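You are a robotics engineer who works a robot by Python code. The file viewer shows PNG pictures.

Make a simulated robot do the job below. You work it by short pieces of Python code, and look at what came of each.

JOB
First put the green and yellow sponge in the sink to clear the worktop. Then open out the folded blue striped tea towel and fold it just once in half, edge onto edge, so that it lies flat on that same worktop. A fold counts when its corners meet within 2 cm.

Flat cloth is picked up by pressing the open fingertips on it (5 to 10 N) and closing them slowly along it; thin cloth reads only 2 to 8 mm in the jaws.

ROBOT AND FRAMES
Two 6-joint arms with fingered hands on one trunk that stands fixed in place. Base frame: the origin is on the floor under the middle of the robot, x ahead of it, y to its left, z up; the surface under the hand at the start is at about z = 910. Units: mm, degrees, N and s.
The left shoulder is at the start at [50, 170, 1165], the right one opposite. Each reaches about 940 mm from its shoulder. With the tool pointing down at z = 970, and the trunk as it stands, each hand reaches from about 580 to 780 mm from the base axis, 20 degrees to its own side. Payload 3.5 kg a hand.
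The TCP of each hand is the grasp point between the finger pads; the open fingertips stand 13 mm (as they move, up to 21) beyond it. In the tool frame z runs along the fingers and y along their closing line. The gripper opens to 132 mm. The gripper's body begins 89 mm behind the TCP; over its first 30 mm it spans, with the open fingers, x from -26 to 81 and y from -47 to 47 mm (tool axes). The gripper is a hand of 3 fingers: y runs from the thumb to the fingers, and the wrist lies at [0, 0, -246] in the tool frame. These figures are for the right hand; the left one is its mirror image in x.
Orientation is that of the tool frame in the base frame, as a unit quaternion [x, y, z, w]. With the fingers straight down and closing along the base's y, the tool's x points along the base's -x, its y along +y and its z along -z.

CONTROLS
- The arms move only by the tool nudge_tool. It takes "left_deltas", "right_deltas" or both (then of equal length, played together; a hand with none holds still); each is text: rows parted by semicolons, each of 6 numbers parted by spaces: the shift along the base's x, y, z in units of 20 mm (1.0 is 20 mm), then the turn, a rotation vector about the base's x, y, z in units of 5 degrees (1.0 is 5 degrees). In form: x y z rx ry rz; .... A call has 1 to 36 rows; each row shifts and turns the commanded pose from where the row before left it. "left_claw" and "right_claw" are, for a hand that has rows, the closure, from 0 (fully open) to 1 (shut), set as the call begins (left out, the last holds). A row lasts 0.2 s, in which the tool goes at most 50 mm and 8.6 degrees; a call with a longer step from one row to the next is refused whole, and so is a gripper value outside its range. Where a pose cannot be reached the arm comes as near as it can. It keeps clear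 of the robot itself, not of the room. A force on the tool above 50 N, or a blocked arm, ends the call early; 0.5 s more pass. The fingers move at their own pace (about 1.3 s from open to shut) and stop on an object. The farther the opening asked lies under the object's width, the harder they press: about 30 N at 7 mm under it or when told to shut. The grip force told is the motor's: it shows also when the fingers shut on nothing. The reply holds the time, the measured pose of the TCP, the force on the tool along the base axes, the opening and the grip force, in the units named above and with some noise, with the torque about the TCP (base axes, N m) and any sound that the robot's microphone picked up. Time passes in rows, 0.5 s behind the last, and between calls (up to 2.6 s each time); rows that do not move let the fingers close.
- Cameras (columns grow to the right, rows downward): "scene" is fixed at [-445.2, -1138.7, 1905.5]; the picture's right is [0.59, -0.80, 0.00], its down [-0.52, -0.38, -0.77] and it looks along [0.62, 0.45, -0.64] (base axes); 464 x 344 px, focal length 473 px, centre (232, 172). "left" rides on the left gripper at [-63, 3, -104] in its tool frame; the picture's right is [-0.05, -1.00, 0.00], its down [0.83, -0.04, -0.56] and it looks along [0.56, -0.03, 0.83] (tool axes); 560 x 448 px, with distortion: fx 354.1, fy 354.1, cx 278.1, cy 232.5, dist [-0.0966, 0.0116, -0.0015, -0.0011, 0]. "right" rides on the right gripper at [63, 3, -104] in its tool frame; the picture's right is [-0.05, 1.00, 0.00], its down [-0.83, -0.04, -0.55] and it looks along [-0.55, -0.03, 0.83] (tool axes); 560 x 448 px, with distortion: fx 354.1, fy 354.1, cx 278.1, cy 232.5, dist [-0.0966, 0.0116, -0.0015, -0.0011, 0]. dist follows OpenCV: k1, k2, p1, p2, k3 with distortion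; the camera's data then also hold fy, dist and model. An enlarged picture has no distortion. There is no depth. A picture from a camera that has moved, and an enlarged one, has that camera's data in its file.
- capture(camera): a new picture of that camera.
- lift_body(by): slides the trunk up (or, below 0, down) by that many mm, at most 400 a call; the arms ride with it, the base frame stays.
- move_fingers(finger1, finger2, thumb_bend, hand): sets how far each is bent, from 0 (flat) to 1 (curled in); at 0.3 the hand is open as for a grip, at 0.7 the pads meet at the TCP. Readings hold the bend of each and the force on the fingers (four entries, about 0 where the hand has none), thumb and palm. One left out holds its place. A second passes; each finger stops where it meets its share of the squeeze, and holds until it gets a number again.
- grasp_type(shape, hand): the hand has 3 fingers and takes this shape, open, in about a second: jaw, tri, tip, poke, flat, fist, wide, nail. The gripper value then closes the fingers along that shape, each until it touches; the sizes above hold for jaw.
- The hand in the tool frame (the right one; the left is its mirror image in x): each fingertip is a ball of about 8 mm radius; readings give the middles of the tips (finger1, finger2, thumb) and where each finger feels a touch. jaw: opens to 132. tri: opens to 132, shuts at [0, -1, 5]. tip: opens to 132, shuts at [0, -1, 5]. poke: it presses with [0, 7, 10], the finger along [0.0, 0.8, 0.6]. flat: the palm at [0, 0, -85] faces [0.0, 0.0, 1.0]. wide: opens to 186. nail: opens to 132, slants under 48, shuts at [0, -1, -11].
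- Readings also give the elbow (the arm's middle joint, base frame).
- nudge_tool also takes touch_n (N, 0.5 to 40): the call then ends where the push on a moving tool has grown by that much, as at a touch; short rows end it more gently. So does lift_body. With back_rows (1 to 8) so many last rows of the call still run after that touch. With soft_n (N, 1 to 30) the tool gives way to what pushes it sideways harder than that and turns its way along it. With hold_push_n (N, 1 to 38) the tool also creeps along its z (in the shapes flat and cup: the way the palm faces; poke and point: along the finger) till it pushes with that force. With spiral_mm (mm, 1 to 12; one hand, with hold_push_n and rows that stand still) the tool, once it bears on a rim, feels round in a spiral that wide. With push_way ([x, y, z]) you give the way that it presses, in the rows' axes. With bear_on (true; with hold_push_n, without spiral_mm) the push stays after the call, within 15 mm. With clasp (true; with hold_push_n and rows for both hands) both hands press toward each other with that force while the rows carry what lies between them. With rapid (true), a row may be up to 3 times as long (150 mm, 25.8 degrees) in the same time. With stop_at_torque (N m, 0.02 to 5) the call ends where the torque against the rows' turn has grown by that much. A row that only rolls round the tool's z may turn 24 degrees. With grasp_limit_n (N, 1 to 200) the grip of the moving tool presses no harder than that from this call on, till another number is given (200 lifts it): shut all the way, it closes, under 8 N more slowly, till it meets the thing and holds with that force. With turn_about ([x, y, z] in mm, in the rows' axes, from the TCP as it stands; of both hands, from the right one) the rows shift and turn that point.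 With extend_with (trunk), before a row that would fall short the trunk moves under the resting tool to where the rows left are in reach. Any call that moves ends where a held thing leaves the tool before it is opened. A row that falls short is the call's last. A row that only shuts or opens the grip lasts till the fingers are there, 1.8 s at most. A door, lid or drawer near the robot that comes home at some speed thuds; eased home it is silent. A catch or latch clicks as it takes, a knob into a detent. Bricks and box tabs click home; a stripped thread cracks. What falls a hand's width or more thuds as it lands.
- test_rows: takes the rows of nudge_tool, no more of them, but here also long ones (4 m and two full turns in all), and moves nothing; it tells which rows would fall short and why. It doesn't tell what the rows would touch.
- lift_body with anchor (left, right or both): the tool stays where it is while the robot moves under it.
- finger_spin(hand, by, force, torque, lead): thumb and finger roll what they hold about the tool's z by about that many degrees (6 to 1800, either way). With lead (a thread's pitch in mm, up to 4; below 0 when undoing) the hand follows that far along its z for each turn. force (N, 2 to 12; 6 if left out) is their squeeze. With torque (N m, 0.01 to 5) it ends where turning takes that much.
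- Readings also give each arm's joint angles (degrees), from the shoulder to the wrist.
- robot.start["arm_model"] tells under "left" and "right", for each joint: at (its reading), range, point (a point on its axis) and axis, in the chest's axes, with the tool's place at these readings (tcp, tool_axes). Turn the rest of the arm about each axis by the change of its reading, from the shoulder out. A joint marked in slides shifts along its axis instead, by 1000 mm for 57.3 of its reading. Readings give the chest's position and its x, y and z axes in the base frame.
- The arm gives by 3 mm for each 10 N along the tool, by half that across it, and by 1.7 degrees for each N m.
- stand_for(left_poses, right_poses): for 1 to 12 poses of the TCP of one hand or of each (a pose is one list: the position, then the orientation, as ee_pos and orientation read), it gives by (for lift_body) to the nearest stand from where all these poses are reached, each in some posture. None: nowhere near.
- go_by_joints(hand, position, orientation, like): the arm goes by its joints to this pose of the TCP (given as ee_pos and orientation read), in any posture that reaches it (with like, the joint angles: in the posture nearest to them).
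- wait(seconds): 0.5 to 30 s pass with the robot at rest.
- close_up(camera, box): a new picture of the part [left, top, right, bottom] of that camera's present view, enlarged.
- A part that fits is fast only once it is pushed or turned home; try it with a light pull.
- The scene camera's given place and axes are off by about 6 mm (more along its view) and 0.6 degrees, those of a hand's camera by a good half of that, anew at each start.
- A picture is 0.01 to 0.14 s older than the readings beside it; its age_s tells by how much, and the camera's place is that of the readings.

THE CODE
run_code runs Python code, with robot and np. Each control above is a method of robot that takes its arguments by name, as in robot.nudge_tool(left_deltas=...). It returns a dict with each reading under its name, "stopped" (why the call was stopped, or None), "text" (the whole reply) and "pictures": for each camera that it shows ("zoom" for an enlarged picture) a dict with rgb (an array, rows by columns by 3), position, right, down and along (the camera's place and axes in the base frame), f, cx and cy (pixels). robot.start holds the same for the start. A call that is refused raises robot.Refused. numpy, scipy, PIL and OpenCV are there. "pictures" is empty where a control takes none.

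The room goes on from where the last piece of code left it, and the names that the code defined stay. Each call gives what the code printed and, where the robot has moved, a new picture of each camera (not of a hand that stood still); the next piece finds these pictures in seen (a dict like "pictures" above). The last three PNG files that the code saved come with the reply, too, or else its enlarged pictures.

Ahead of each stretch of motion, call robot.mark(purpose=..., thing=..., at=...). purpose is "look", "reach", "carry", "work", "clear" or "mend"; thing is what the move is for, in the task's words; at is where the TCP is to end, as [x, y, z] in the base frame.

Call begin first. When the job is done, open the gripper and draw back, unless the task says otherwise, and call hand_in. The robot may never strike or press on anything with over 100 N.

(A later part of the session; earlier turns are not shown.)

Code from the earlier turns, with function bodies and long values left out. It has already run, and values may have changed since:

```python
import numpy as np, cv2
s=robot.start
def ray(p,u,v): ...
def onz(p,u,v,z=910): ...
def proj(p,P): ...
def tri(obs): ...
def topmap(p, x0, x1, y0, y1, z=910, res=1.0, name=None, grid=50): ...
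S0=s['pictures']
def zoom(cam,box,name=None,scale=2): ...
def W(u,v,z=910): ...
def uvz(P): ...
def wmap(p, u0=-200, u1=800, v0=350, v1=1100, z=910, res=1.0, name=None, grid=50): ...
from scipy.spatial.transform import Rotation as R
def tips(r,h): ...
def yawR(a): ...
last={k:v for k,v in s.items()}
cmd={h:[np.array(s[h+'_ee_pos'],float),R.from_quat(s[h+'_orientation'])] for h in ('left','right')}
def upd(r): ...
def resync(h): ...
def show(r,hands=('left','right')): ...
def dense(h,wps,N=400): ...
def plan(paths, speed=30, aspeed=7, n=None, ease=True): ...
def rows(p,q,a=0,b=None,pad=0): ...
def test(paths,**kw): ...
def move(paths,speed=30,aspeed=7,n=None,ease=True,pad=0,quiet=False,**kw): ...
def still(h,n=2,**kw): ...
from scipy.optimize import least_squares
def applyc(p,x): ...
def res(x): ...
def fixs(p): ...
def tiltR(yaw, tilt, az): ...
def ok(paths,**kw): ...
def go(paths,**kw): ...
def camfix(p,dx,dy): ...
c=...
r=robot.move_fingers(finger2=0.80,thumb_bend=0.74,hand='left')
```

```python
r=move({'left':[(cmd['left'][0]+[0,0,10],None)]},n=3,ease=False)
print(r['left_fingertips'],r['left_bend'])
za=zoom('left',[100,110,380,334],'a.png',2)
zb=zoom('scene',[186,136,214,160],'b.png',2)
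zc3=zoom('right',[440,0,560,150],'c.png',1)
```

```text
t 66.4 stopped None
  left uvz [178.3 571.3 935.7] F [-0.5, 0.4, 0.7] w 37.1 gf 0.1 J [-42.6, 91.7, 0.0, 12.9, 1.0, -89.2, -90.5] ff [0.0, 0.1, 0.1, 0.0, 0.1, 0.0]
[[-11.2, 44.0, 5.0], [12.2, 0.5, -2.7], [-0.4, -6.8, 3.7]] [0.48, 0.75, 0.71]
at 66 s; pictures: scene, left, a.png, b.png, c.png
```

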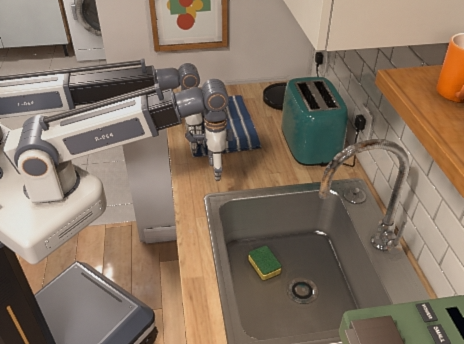

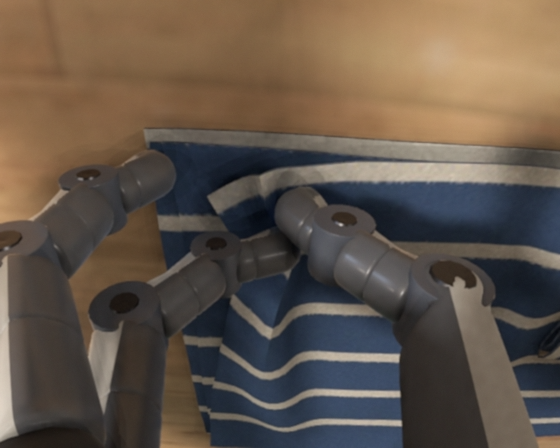

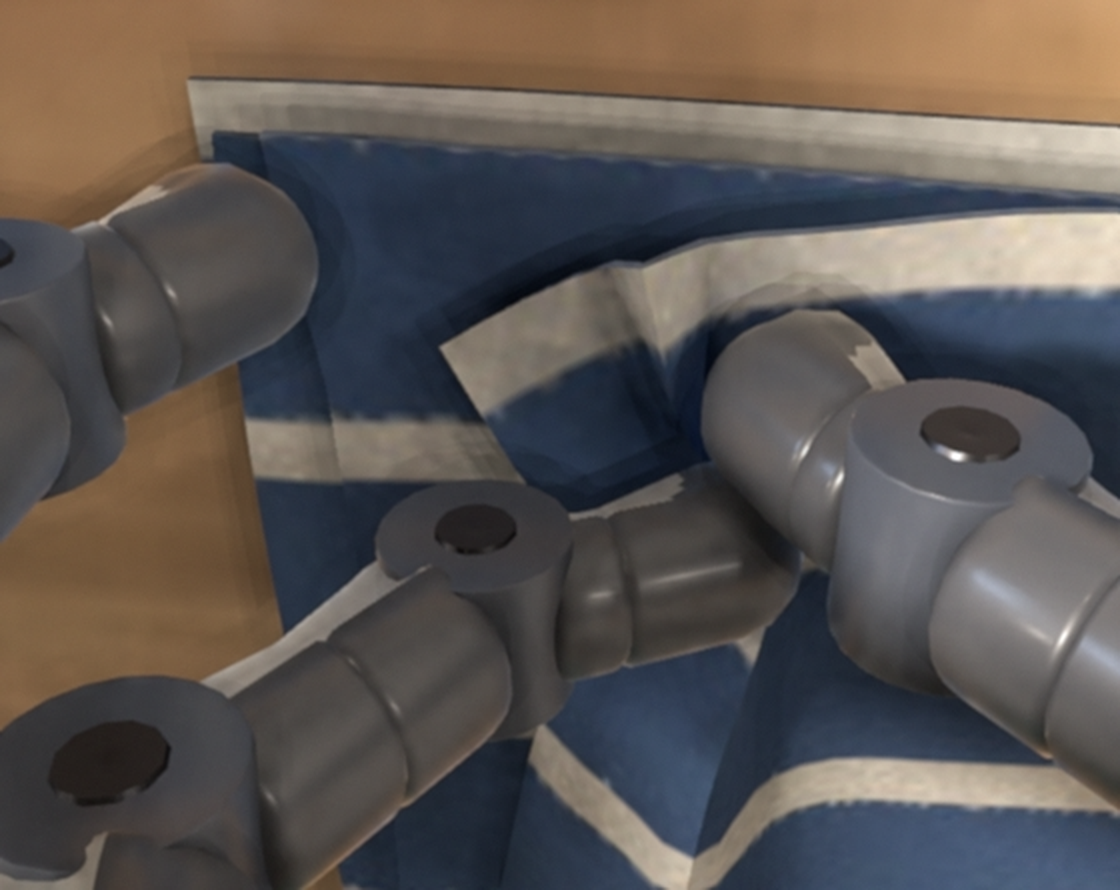

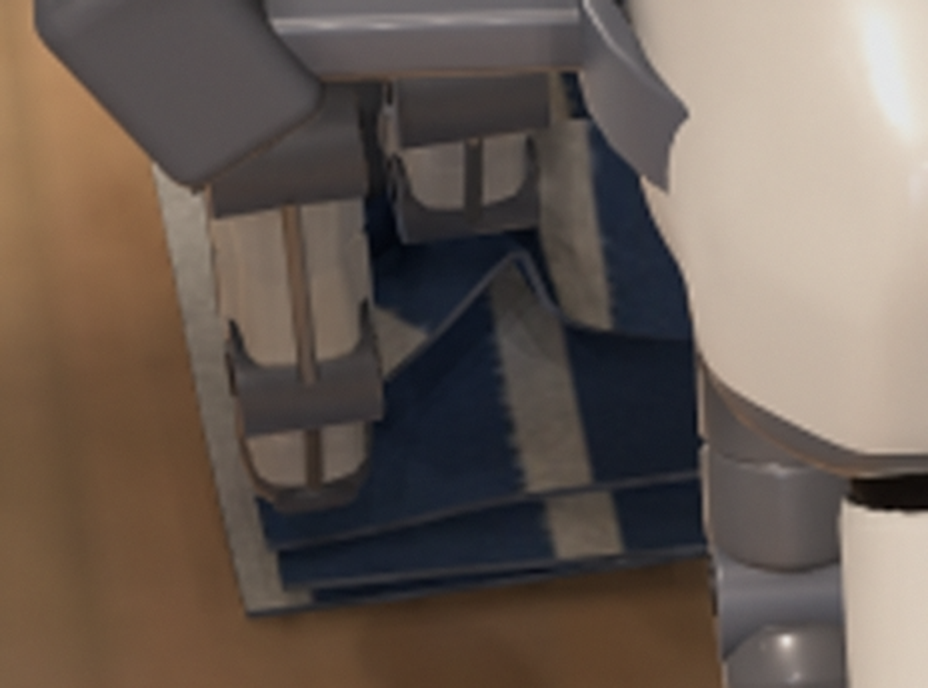

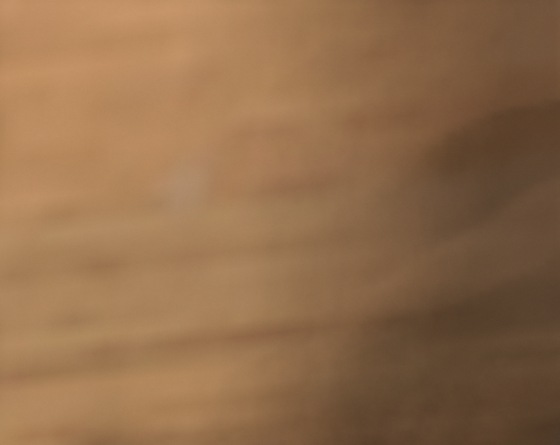

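```python
robot.mark(purpose='work',thing='blue striped tea towel',at=W(250,620,1480).tolist())
r=go({'left':[(W(190,580,1000),yawR(-223)),(W(215,600,1100),yawR(-223))]},speed=22)
print(r['left_fingertips'],r['left_bend'])
za=zoom('left',[150,130,380,314],'a.png',2)
c=proj(fixs(r['pictures']['scene']),last['left_ee_pos'])[0];print(c)
zb=zoom('scene',[int(c[0]-16),int(c[1]-10),int(c[0]+16),int(c[1]+14)],'b.png',2)
z1=zoom('scene',[165,70,285,172],'c.png',2.5)
```

```text
left hand would fall short: row 9, 10 (row 9: joint 3 at its end (1 is at the shoulder); short by 17.0 mm and 0.0 degrees; no clear posture reaches the last pose from here; it does with the tool turned by [-10.0, -11.0, 0.0] degrees about the base axes; with extend_with the robot looks for a place from which the rows are in reach)
left fingertips at the last pose, as now bent (base frame): [[537.0, -297.0, 1094.0], [585.0, -281.0, 1102.0], [581.0, -268.0, 1096.0]]
Traceback (most recent call last):
  File "code36", line 3, in <module>
    r=go({'left':[(W(190,580,1000),yawR(-223)),(W(215,600,1100),yawR(-223))]},speed=22)
  File "code24", line 11, in go
    if not ok(paths,**kw): raise RuntimeError('not in reach')
                           ^^^^^^^^^^^^^^^^^^^^^^^^^^^^^^^^^^
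RuntimeError: not in reach
at 66 s; pictures: scene
```

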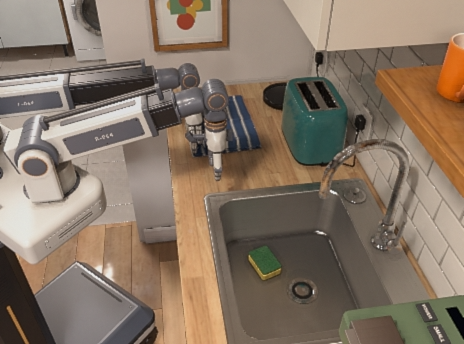

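```python
AM=s['arm_model']
def fk(h,q,lift=0):
    m=AM[h]; P=np.array(m['tcp'],float); Rm=np.array(m['tool_axes'],float).T
    for i in reversed(range(7)):
        ax=np.array(m['axis'][i],float); d=q[i]-m['at'][i]
        if np.linalg.norm(ax)<0.5: continue
        ax/=np.linalg.norm(ax)
        if m['slides'][i]: P=P+ax*d*1000/57.3
        else:
            Q=R.from_rotvec(ax*np.radians(d)).as_matrix(); p0=np.array(m['point'][i]); P=p0+Q@(P-p0); Rm=Q@Rm
    return P+np.array([1.1,-0.4,1163.9+lift]),Rm
def ik(h,P,Rr,q0=None,lift=0):
    q0=np.array(last[h+'_joint angles'] if q0 is None else q0,float)
    idx=[0,1,3,4,5,6]
    def f(x):
        q=q0.copy(); q[idx]=x; p,Rm=fk(h,q,lift)
        return np.r_[p-P,300*R.from_matrix(Rm@Rr.as_matrix().T).as_rotvec()]
    x=least_squares(f,q0[idx]).x; q=q0.copy(); q[idx]=x; return q
def margin(h,q):
    rg=np.array(AM[h]['range']); m=np.minimum(q-rg[:,0],rg[:,1]-q); m[2]=99; m[3]*=5; return m.min()
def trace(h,wps,lift=0,q0=None):
    q=q0
    for P,Rr in wps:
        q=ik(h,P,Rr,q,lift); print(h,uvz(P).round(0),'tz',uvz(Rr.apply([0,0,1])).round(2),'q',q[[0,1,3,4,5,6]].round(0),'margin',round(margin(h,q),1))
    return q
print(fk('left',last['left_joint angles'])[0],last['left_ee_pos'])
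zc3=zoom('scene',[260,0,464,150],'a.png',2.5); q=fixs(zc3)
q=fixs(seen['scene'])
for nm,px in [('cab corner',(318,50)),('cab front edge',(285,0)),('cab side',(463,42)),('shelf corner',(376,78))]:
    o,d=ray(q,*px); o=uvz(o);d=uvz(d)
    print(nm,[ (o+d*(v-o[1])/d[1]).round(0) for v in (740,780,820,860,1100)])
```

```text
[ 530.09272029 -276.74057885  938.30442071] [530.0, -277.9, 935.7]
cab corner [array([-429.,  740., 1550.]), array([-319.,  780., 1494.]), array([-209.,  820., 1438.]), array([ -99.,  860., 1382.]), array([ 560., 1100., 1046.])]
cab front edge [array([-206.,  740., 1549.]), array([ -60.,  780., 1493.]), array([  86.,  820., 1437.]), array([ 232.,  860., 1381.]), array([1107., 1100., 1044.])]
cab side [array([-773.,  740., 1723.]), array([-719.,  780., 1695.]), array([-664.,  820., 1667.]), array([-610.,  860., 1639.]), array([-285., 1100., 1471.])]
shelf corner [array([-639.,  740., 1615.]), array([-563.,  780., 1570.]), array([-488.,  820., 1525.]), array([-412.,  860., 1479.]), array([  43., 1100., 1207.])]
at 66 s; pictures: a.png
```

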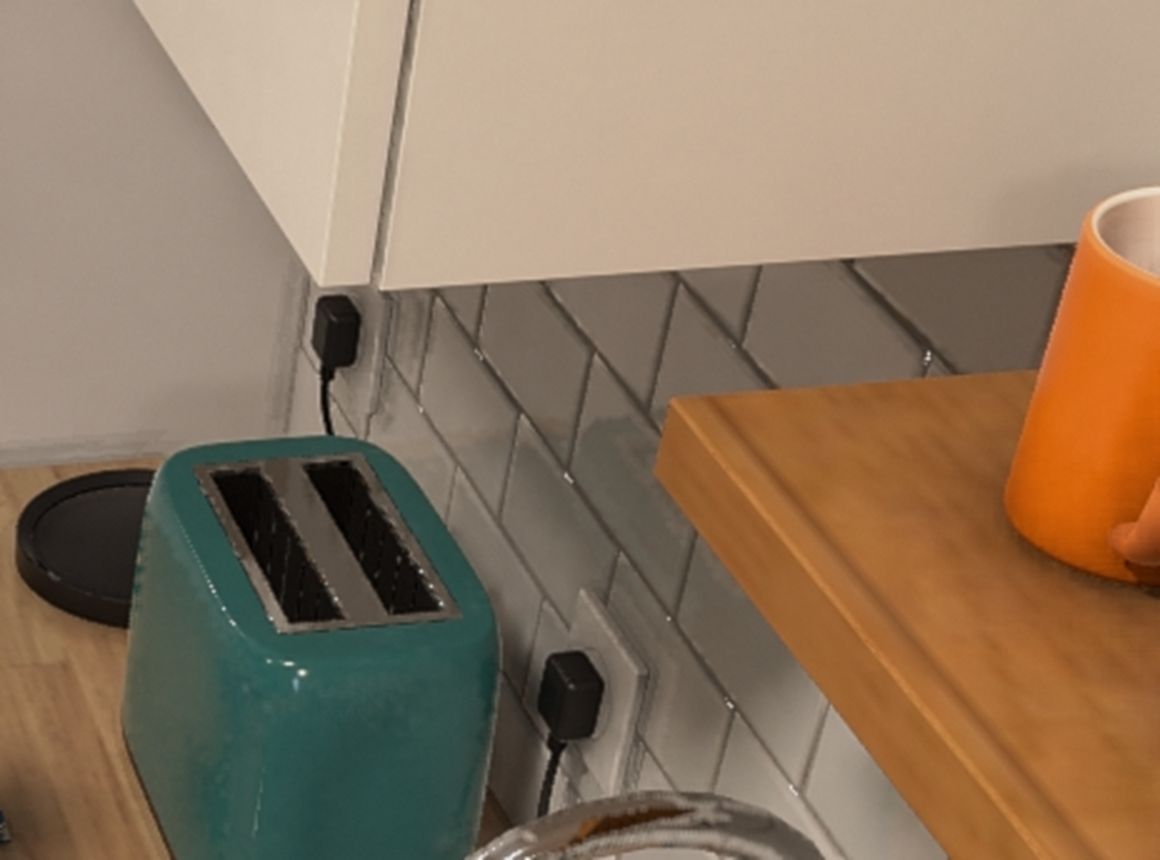

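```python
wp=[(W(188,580,1000),tiltR(-223,6,-43)),(W(210,600,1100),tiltR(-223,22,-41))]
trace('left',wp)
r=go({'left':wp},speed=22)
print(r['left_fingertips'],r['left_bend'])
za=zoom('left',[150,130,380,314],'a.png',2)
c=proj(fixs(r['pictures']['scene']),last['left_ee_pos'])[0];print(c)
zb=zoom('scene',[int(c[0]-16),int(c[1]-10),int(c[0]+16),int(c[1]+14)],'b.png',2)
z1=zoom('scene',[165,70,285,172],'c.png',2.5)
```

```text
left [ 188.  580. 1000.] tz [ 0.    0.1  -0.99] q [-42.  97.  13.   0. -91. -91.] margin 15.6
left [ 210.  600. 1100.] tz [ 0.03  0.37 -0.93] q [-40. 105.  11.   0. -83. -93.] margin 23.6
t 68.8 stopped None
  left uvz [ 208.5  599.9 1099.5] F [-0.2, 0.8, 0.2] w 37.1 gf 0.2 J [-40.3, 105.5, 0.0, 11.2, 0.8, -83.4, -92.9] ff [0.1, 0.0, 0.0, 0.1, 0.0, 0.0]
[[-11.2, 44.0, 5.0], [12.2, 0.5, -2.7], [-0.4, -6.8, 3.7]] [0.48, 0.75, 0.71]
Traceback (most recent call last):
  File "code38", line 7, in <module>
    c=proj(fixs(r['pictures']['scene']),last['left_ee_pos'])[0];print(c)
                ~~~~~~~~~~~~~^^^^^^^^^
KeyError: 'scene'
at 69 s; pictures: scene, left, a.png
```

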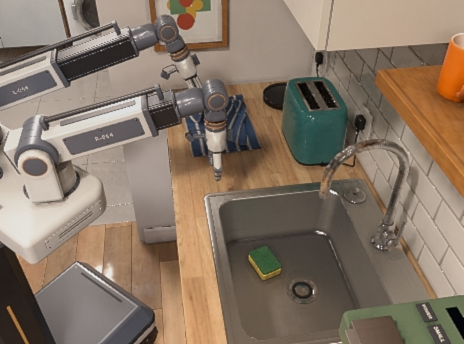

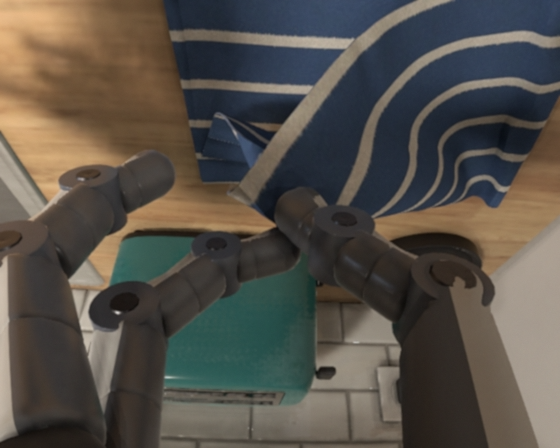

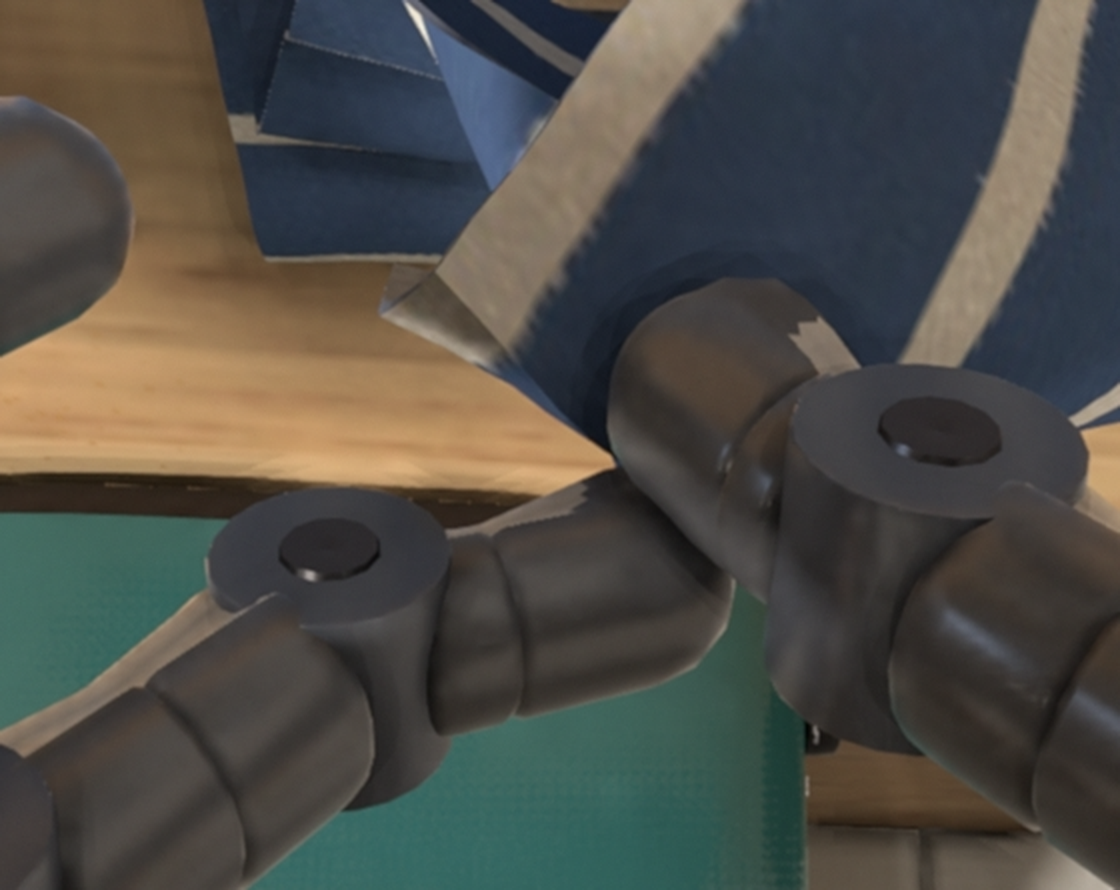

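```python
def sproj(P): return proj(fixs(S0['scene']),P)[0]
c=sproj(last['left_ee_pos']);print(c)
zb=zoom('scene',[int(c[0]-16),int(c[1]-10),int(c[0]+16),int(c[1]+14)],'b.png',2)
z1=zoom('scene',[165,70,285,172],'c.png',2.5)
za=zoom('left',[140,0,560,300],'a.png',2)
```

```text
[201.57440479  94.56890715]
at 69 s; pictures: b.png, c.png, a.png
```

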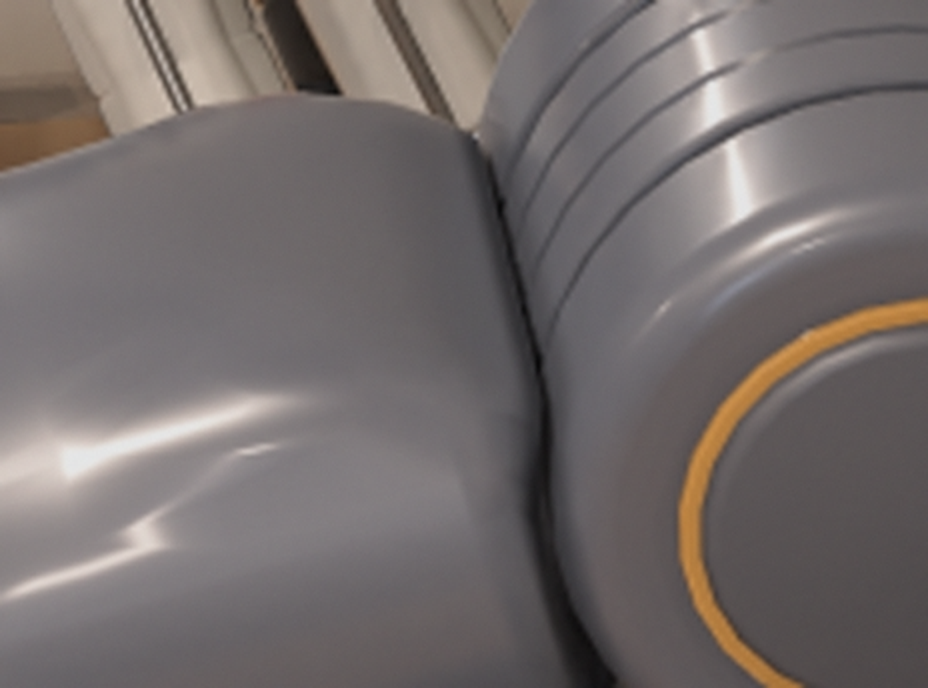

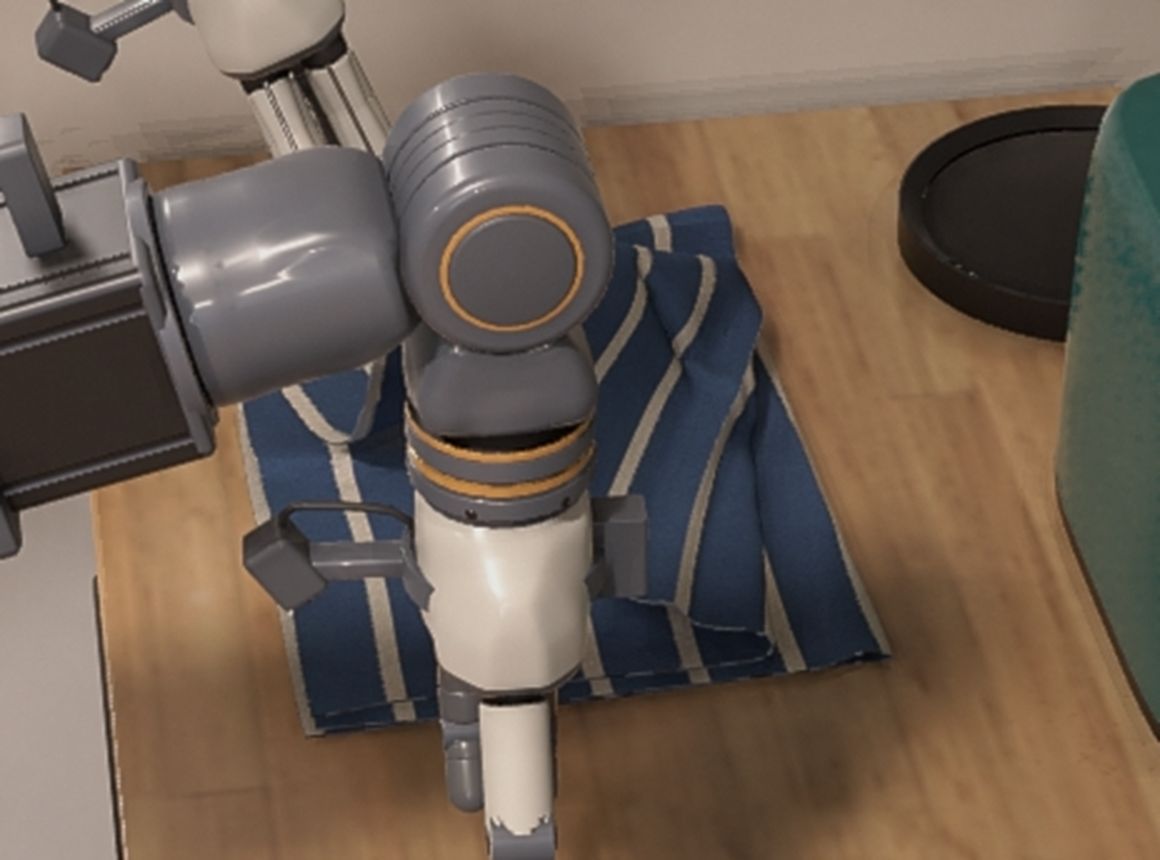

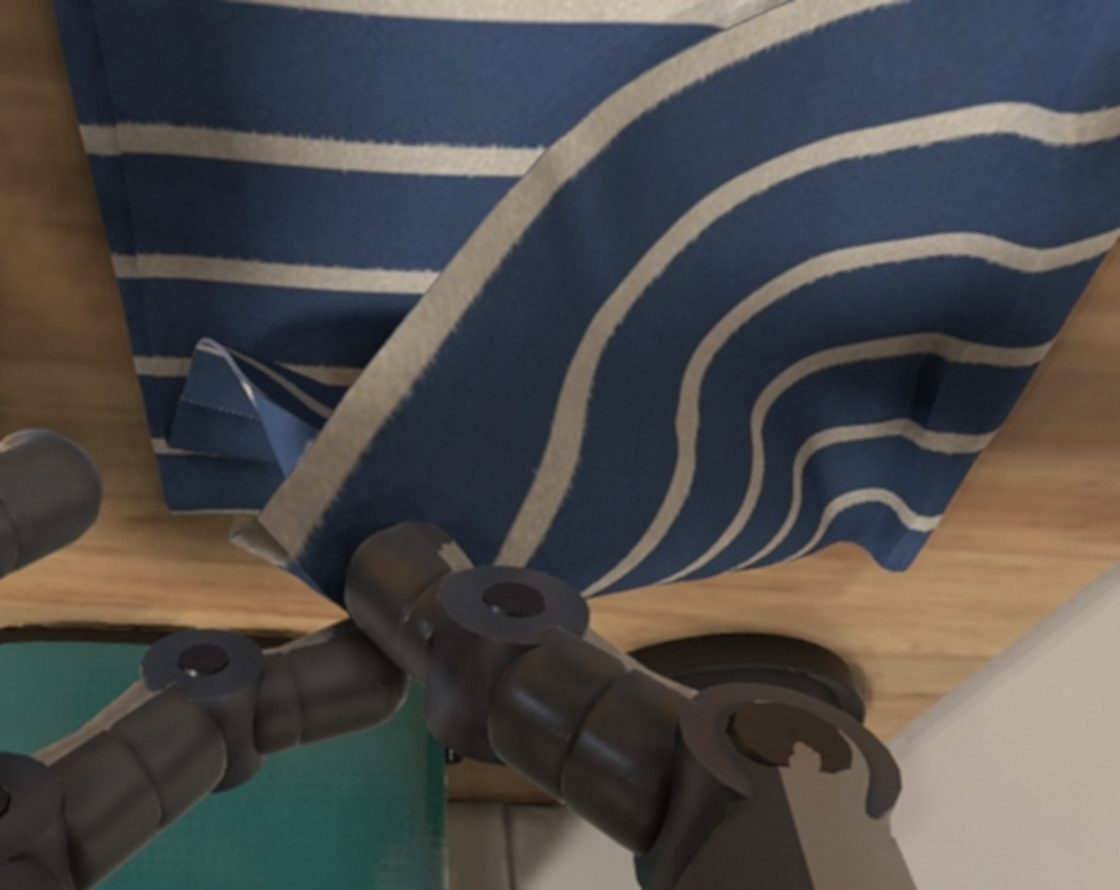

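```python
def frame(zd,xd):
    z=W(*zd);z/=np.linalg.norm(z); x=W(*xd); x=x-z*(x@z); x/=np.linalg.norm(x)
    return R.from_matrix(np.stack([x,np.cross(z,x),z],1))
print(uvz(cmd['right'][1].apply([1,0,0])).round(2),uvz(cmd['left'][1].apply([1,0,0])).round(2))
wl=[(W(220,608,1230),tiltR(-223,45,-40)),(W(226,613,1350),tiltR(-223,63,-40)),(W(230,615,1460),tiltR(-223,78,-39))]
wr=[(W(-65,605,1030),frame((0.4,0.1,-0.9),(0.35,-0.9,0.1))),(W(-50,600,1045),frame((0.72,0.2,-0.62),(0.6,-0.55,0.55))),(W(-30,595,1060),frame((0.9,0.25,-0.3),(0.3,0,1)))]
trace('left',wl);trace('right',wr)
print(ok({'left':wl,'right':wr},speed=22))
```

```text
[ 0.05 -1.    0.  ] [0.03 0.93 0.37]
left [ 220.  608. 1230.] tz [ 0.06  0.7  -0.71] q [-40. 115.   9.   0. -70. -93.] margin 23.4
left [ 226.  613. 1350.] tz [ 0.08  0.89 -0.45] q [-39. 122.   8.   1. -59. -94.] margin 16.4
left [ 230.  615. 1460.] tz [ 0.1   0.97 -0.21] q [-39. 127.   9.   0. -49. -94.] margin 11.2
right [ -65.  605. 1030.] tz [ 0.4   0.1  -0.91] q [ 56. 102.   1.  25. -99. -73.] margin 6.1
right [ -50.  600. 1045.] tz [ 0.74  0.21 -0.64] q [ 66.  95.   0.  51. -97. -44.] margin 0.7
right [ -30.  595. 1060.] tz [ 0.92  0.25 -0.31] q [ 69.  86.  -0.  71. -97. -11.] margin -1.4
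right hand would fall short: row 19, 21 (row 19: joint 3 at its end (1 is at the shoulder); short by 4.0 mm and 3.0 degrees; the last pose is in reach with the trunk moved by -150.0 mm; with extend_with the robot looks for a place from which the rows are in reach)
left fingertips at the last pose, as now bent (base frame): [[571.0, -308.0, 1443.0], [596.0, -273.0, 1471.0], [604.0, -270.0, 1459.0]]
right fingertips at the last pose, as now bent (base frame): [[422.0, -464.0, 1073.0], [416.0, -468.0, 1050.0], [386.0, -413.0, 1057.0]]
False
at 69 s; pictures: scene
```

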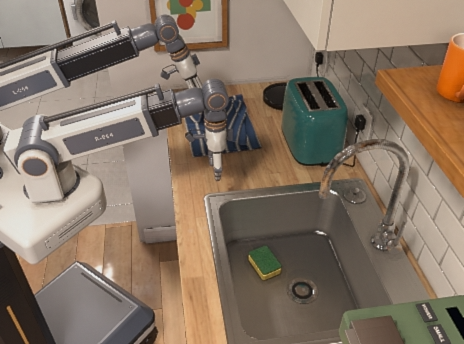

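```python
wr=[(W(-65,618,1030),frame((0.4,0.1,-0.9),(0.35,-0.9,0.1))),(W(-50,620,1045),frame((0.72,0.18,-0.62),(0.6,-0.55,0.55))),(W(-30,618,1060),frame((0.92,0.2,-0.3),(0.3,0,1)))]
trace('right',wr)
r=go({'left':wl,'right':wr},speed=22,right_claw=0.5)
print(r['left_fingertips'],r['left_bend'])
za=zoom('left',[150,130,380,314],'a.png',2)
z1=zoom('scene',[110,0,330,172],'c.png',2.5)
```

```text
right [ -65.  618. 1030.] tz [ 0.4   0.1  -0.91] q [ 55. 101.   2.  25. -99. -73.] margin 9.7
right [ -50.  620. 1045.] tz [ 0.74  0.19 -0.64] q [ 65.  95.   1.  50. -97. -44.] margin 7.5
right [ -30.  618. 1060.] tz [ 0.93  0.2  -0.3 ] q [ 68.  86.   2.  71. -99. -10.] margin 8.4
t 74.5 stopped None
  left uvz [ 229.6  616.2 1460.3] F [0.1, -0.1, -0.6] w 37.1 gf 0.0 J [-38.7, 126.8, 0.0, 9.0, 1.0, -48.5, -94.6] ff [0.0, 0.0, 0.0, 0.0, 0.0, 0.0]
  right uvz [ -30.7  618.9 1060.2] F [-0.1, 0.0, 0.4] w 64.8 gf 0.0 J [68.1, 86.3, 0.0, 1.5, 71.5, -98.8, -10.2] ff [0.0, 0.0, 0.0, 0.0, 0.0, 0.0]
[[-11.2, 44.0, 5.0], [12.2, -0.6, -3.6], [-0.4, -6.8, 3.7]] [0.48, 0.76, 0.71]
at 75 s; pictures: scene, right, left, a.png, c.png
```

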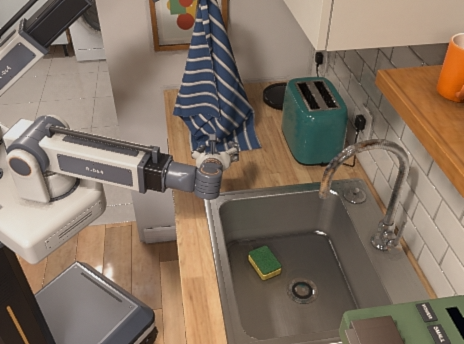

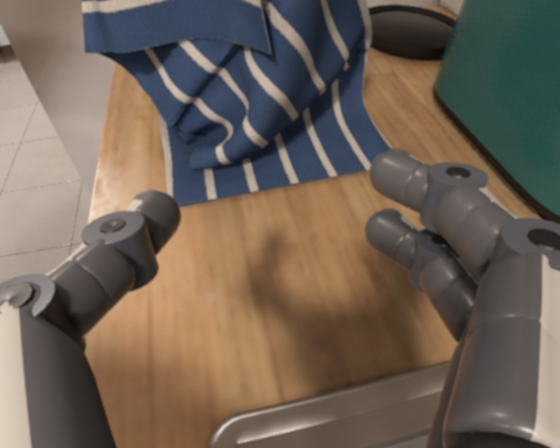

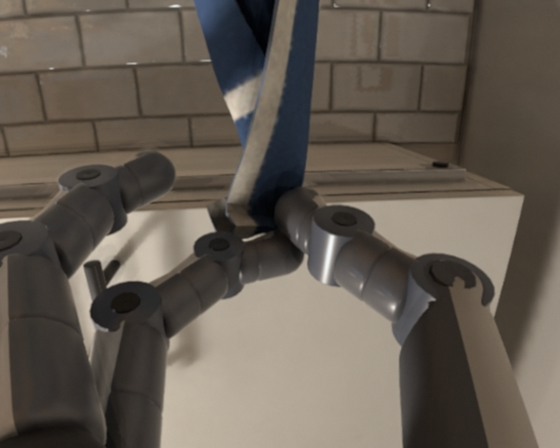

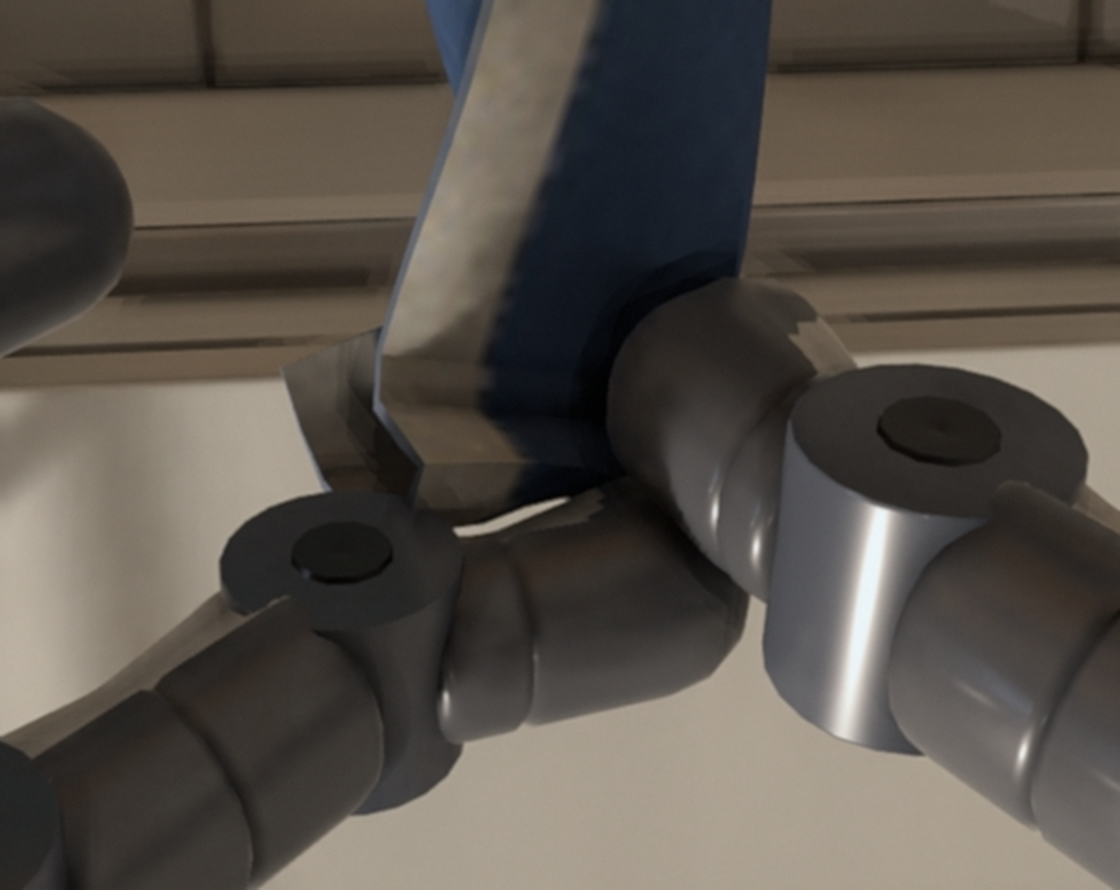

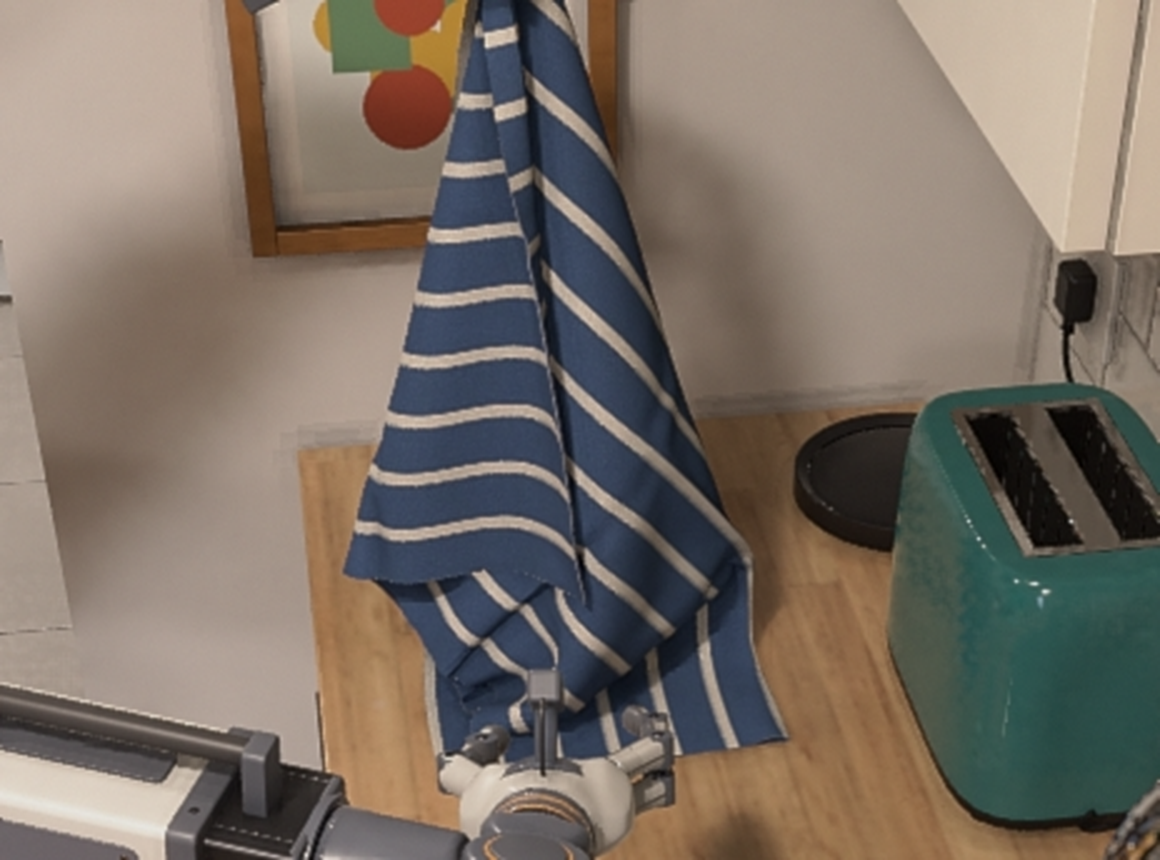

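```python
za=zoom('right',[150,0,330,144],'a.png',2)
zb=zoom('scene',[190,85,250,130],'b.png',2.5)
zc3=zoom('right',[60,0,420,288],'c.png',2)
```

```text
at 75 s; pictures: a.png, b.png, c.png
```

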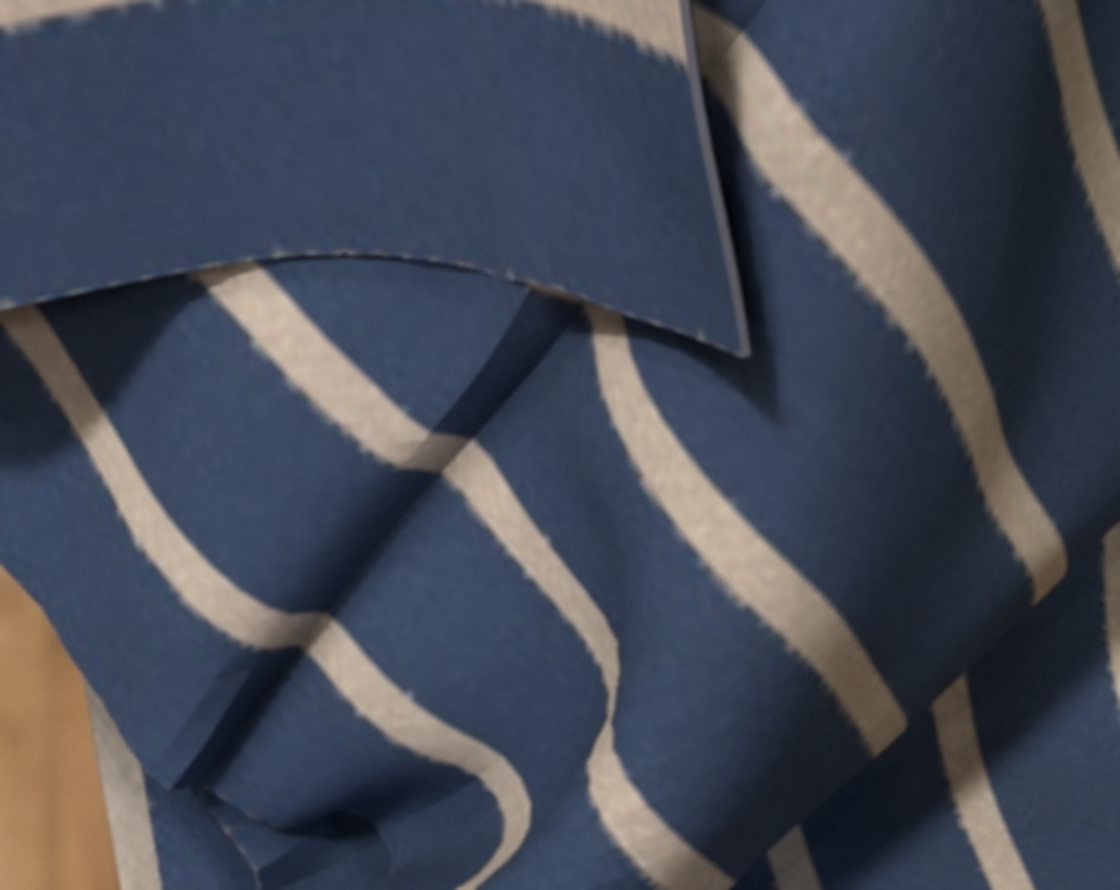

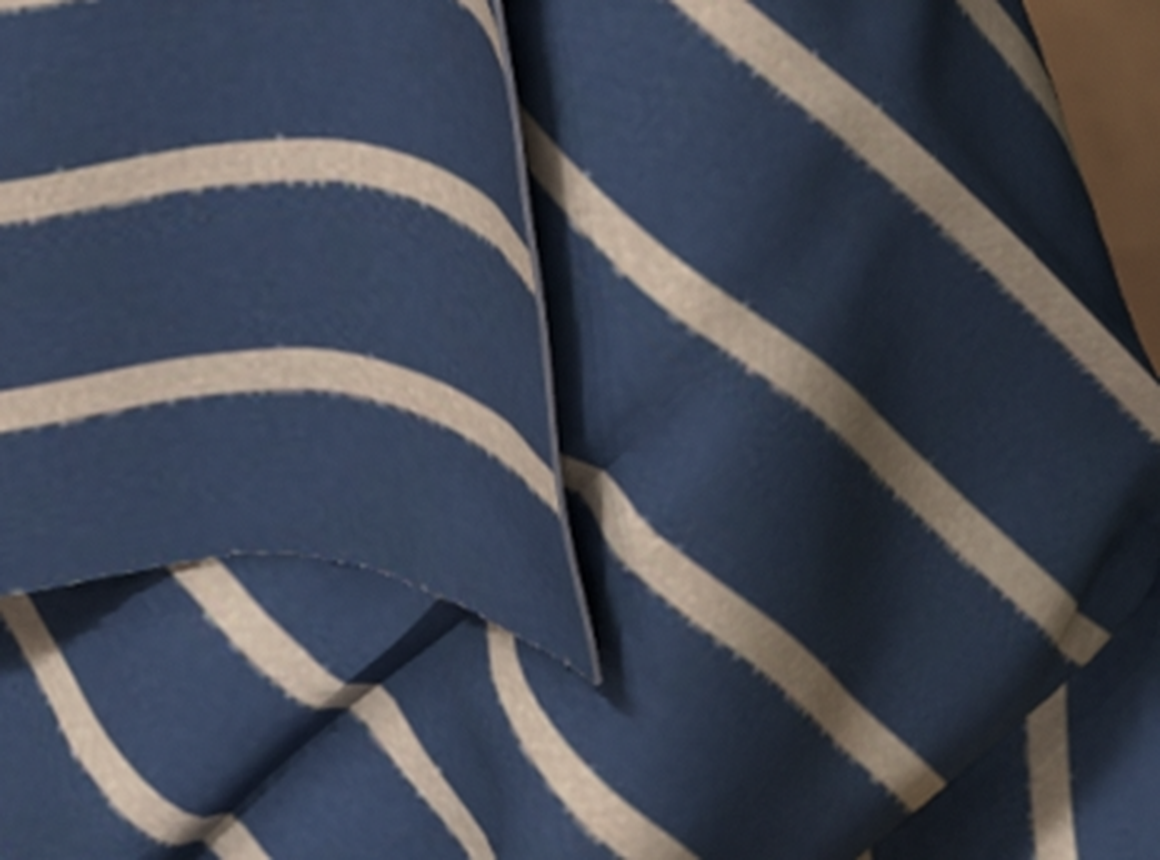

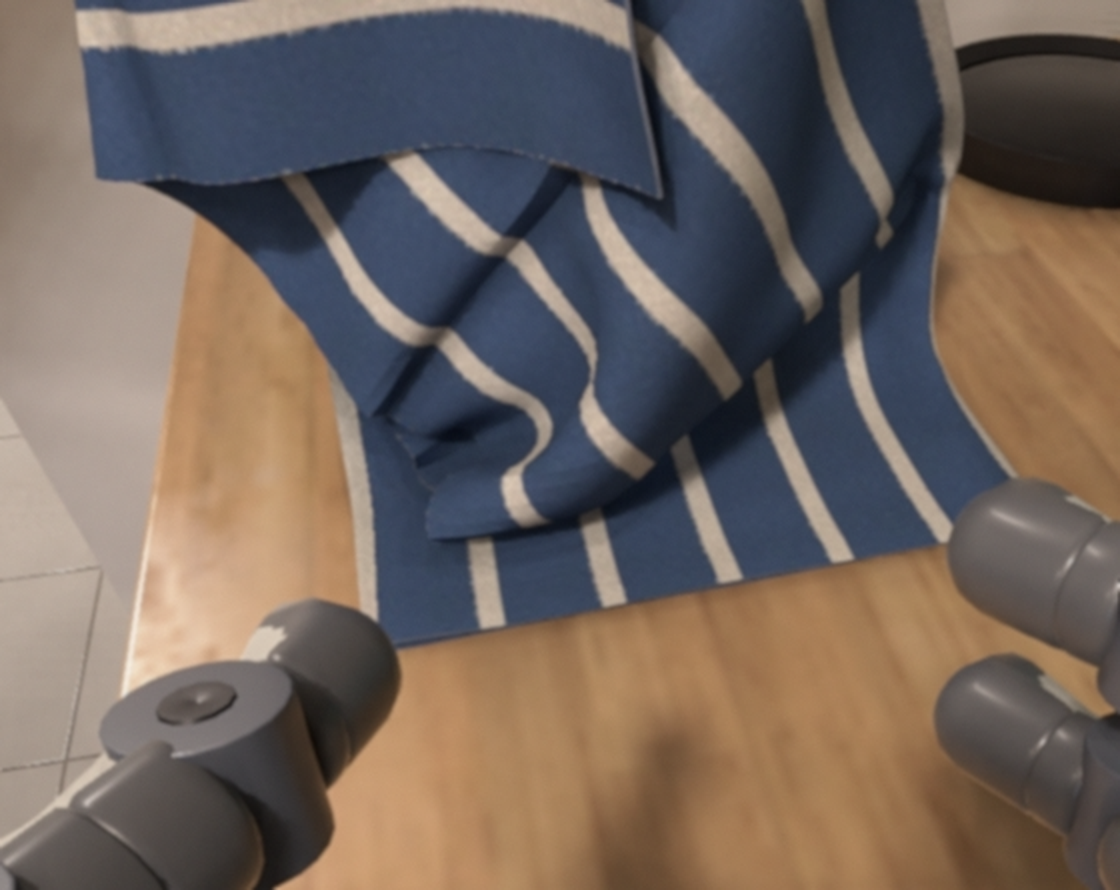

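```python
q=fixs(zb)
def tri2(obs):
    P=tri(obs); return uvz(P).round(1), [np.round(proj(p,P)[0]-[u,v],1) for p,u,v in obs]
for nm,a,b in [('corner',(748,357),(600,686)),('edge stripe low',(693,67),(562,515)),('hem fleck1',(702,335),(567,663)),('hem fleck2',(510,274),(423,590)),('hem fleck3',(275,253),(232,554))]:
    print(nm,tri2([(za,a[0]/2,a[1]/2),(q,b[0]/2.5,b[1]/2.5)]))
print('hem left',tri2([(zc3,97/2,180/2),(fixs(z1),344/2.5,573/2.5)]))
for zz in (990,1000,1010,1020):
    P=onz(q,600/2.5,686/2.5,zz); P2=onz(za,748/2,357/2,zz); print(zz,uvz(P).round(0),uvz(P2).round(0),np.linalg.norm(P-last['left_ee_pos']).round(0))
for v in (515,292):
    print([uvz(onz(q,(562 if v==515 else 540)/2.5,v/2.5,zz)).round(0) for zz in ((1033,1043) if v==515 else (1072,1082))])
# cupboard from left camera
pl=seen['left']
o,d=ray(pl,522,197);o=uvz(o);d=uvz(d);print('cup corner',[(o+d*(v-o[1])/d[1]).round(0) for v in (760,780,800)])
o,d=ray(pl,92,262);o=uvz(o);d=uvz(d);print('handle',[(o+d*(v-o[1])/d[1]).round(0) for v in (740,760,780)])
```

```text
corner (array([ 143.2,  652.9, 1036. ]), [array([0.5, 0.1]), array([-0.1,  0. ])])
edge stripe low (array([ 151.2,  648.3, 1065.3]), [array([-0.2, -0.1]), array([0.2, 0.1])])
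hem fleck1 (array([ 151.4,  648.6, 1035.5]), [array([-0.1, -0.1]), array([0.2, 0.1])])
hem fleck2 (array([ 182.5,  628. , 1031.9]), [array([-0.5,  0. ]), array([0.4, 0.1])])
hem fleck3 (array([ 203.8,  597.3, 1028.6]), [array([-0.5,  0.3]), array([ 0.4, -0.1])])
hem left (array([ 234.8,  502.1, 1015.1]), [array([ 0.3, -0.8]), array([-0.2,  0.3])])
990 [210. 662. 990.] [244. 674. 990.] 473.0
1000 [ 195.  660. 1000.] [ 222.  669. 1000.] 464.0
1010 [ 181.  658. 1010.] [ 200.  665. 1010.] 455.0
1020 [ 166.  656. 1020.] [ 178.  660. 1020.] 447.0
[array([ 200.,  654., 1033.]), array([ 185.,  652., 1043.])]
[array([ 210.,  653., 1072.]), array([ 194.,  651., 1082.])]
cup corner [array([ 452.,  760., 1501.]), array([ 470.,  780., 1507.]), array([ 488.,  800., 1514.])]
handle [array([ 103.,  740., 1531.]), array([  93.,  760., 1540.]), array([  83.,  780., 1550.])]
at 75 s; pictures: none, as the robot has not moved
```

```python
PRE=(za,748/2,357/2)
RG=frame((0.975,-0.22,-0.08),(0,0,1))
wr=[(W(35,652,1058),frame((0.98,-0.03,-0.18),(0,0,1))),(W(92,668,1054),RG)]
trace('right',wr+[(W(166,648,1048),RG)])
robot.mark(purpose='reach',thing='second corner of the blue striped tea towel',at=W(166,648,1048).tolist())
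r=go({'right':wr},speed=25,aspeed=6)
za=zoom('right',[130,0,430,240],'a.png',2)
zb=zoom('scene',[190,85,250,130],'b.png',2.5)
print(last['left_fingertips'],last['left_bend'])
```

```text
right [  35.  652. 1058.] tz [ 0.98 -0.03 -0.18] q [  59.   83.    6.   77. -104.  -10.] margin 11.2
right [  92.  668. 1054.] tz [ 0.97 -0.22 -0.08] q [  51.   81.    9.   82. -108.  -11.] margin 7.0
right [ 166.  648. 1048.] tz [ 0.97 -0.22 -0.08] q [  44.   80.    8.   83. -101.  -11.] margin 14.5
t 77.2 stopped None
  right uvz [  92.   667.4 1054.3] F [0.3, 0.0, -1.0] w 64.8 gf 0.0 J [51.3, 81.1, 0.0, 8.8, 82.1, -107.5, -10.8] ff [0.1, 0.0, 0.0, 0.0, 0.1, 0.1]
[[-11.2, 44.0, 5.0], [12.2, -0.6, -3.6], [-0.4, -6.8, 3.7]] [0.48, 0.76, 0.71]
at 77 s; pictures: scene, right, a.png, b.png
```

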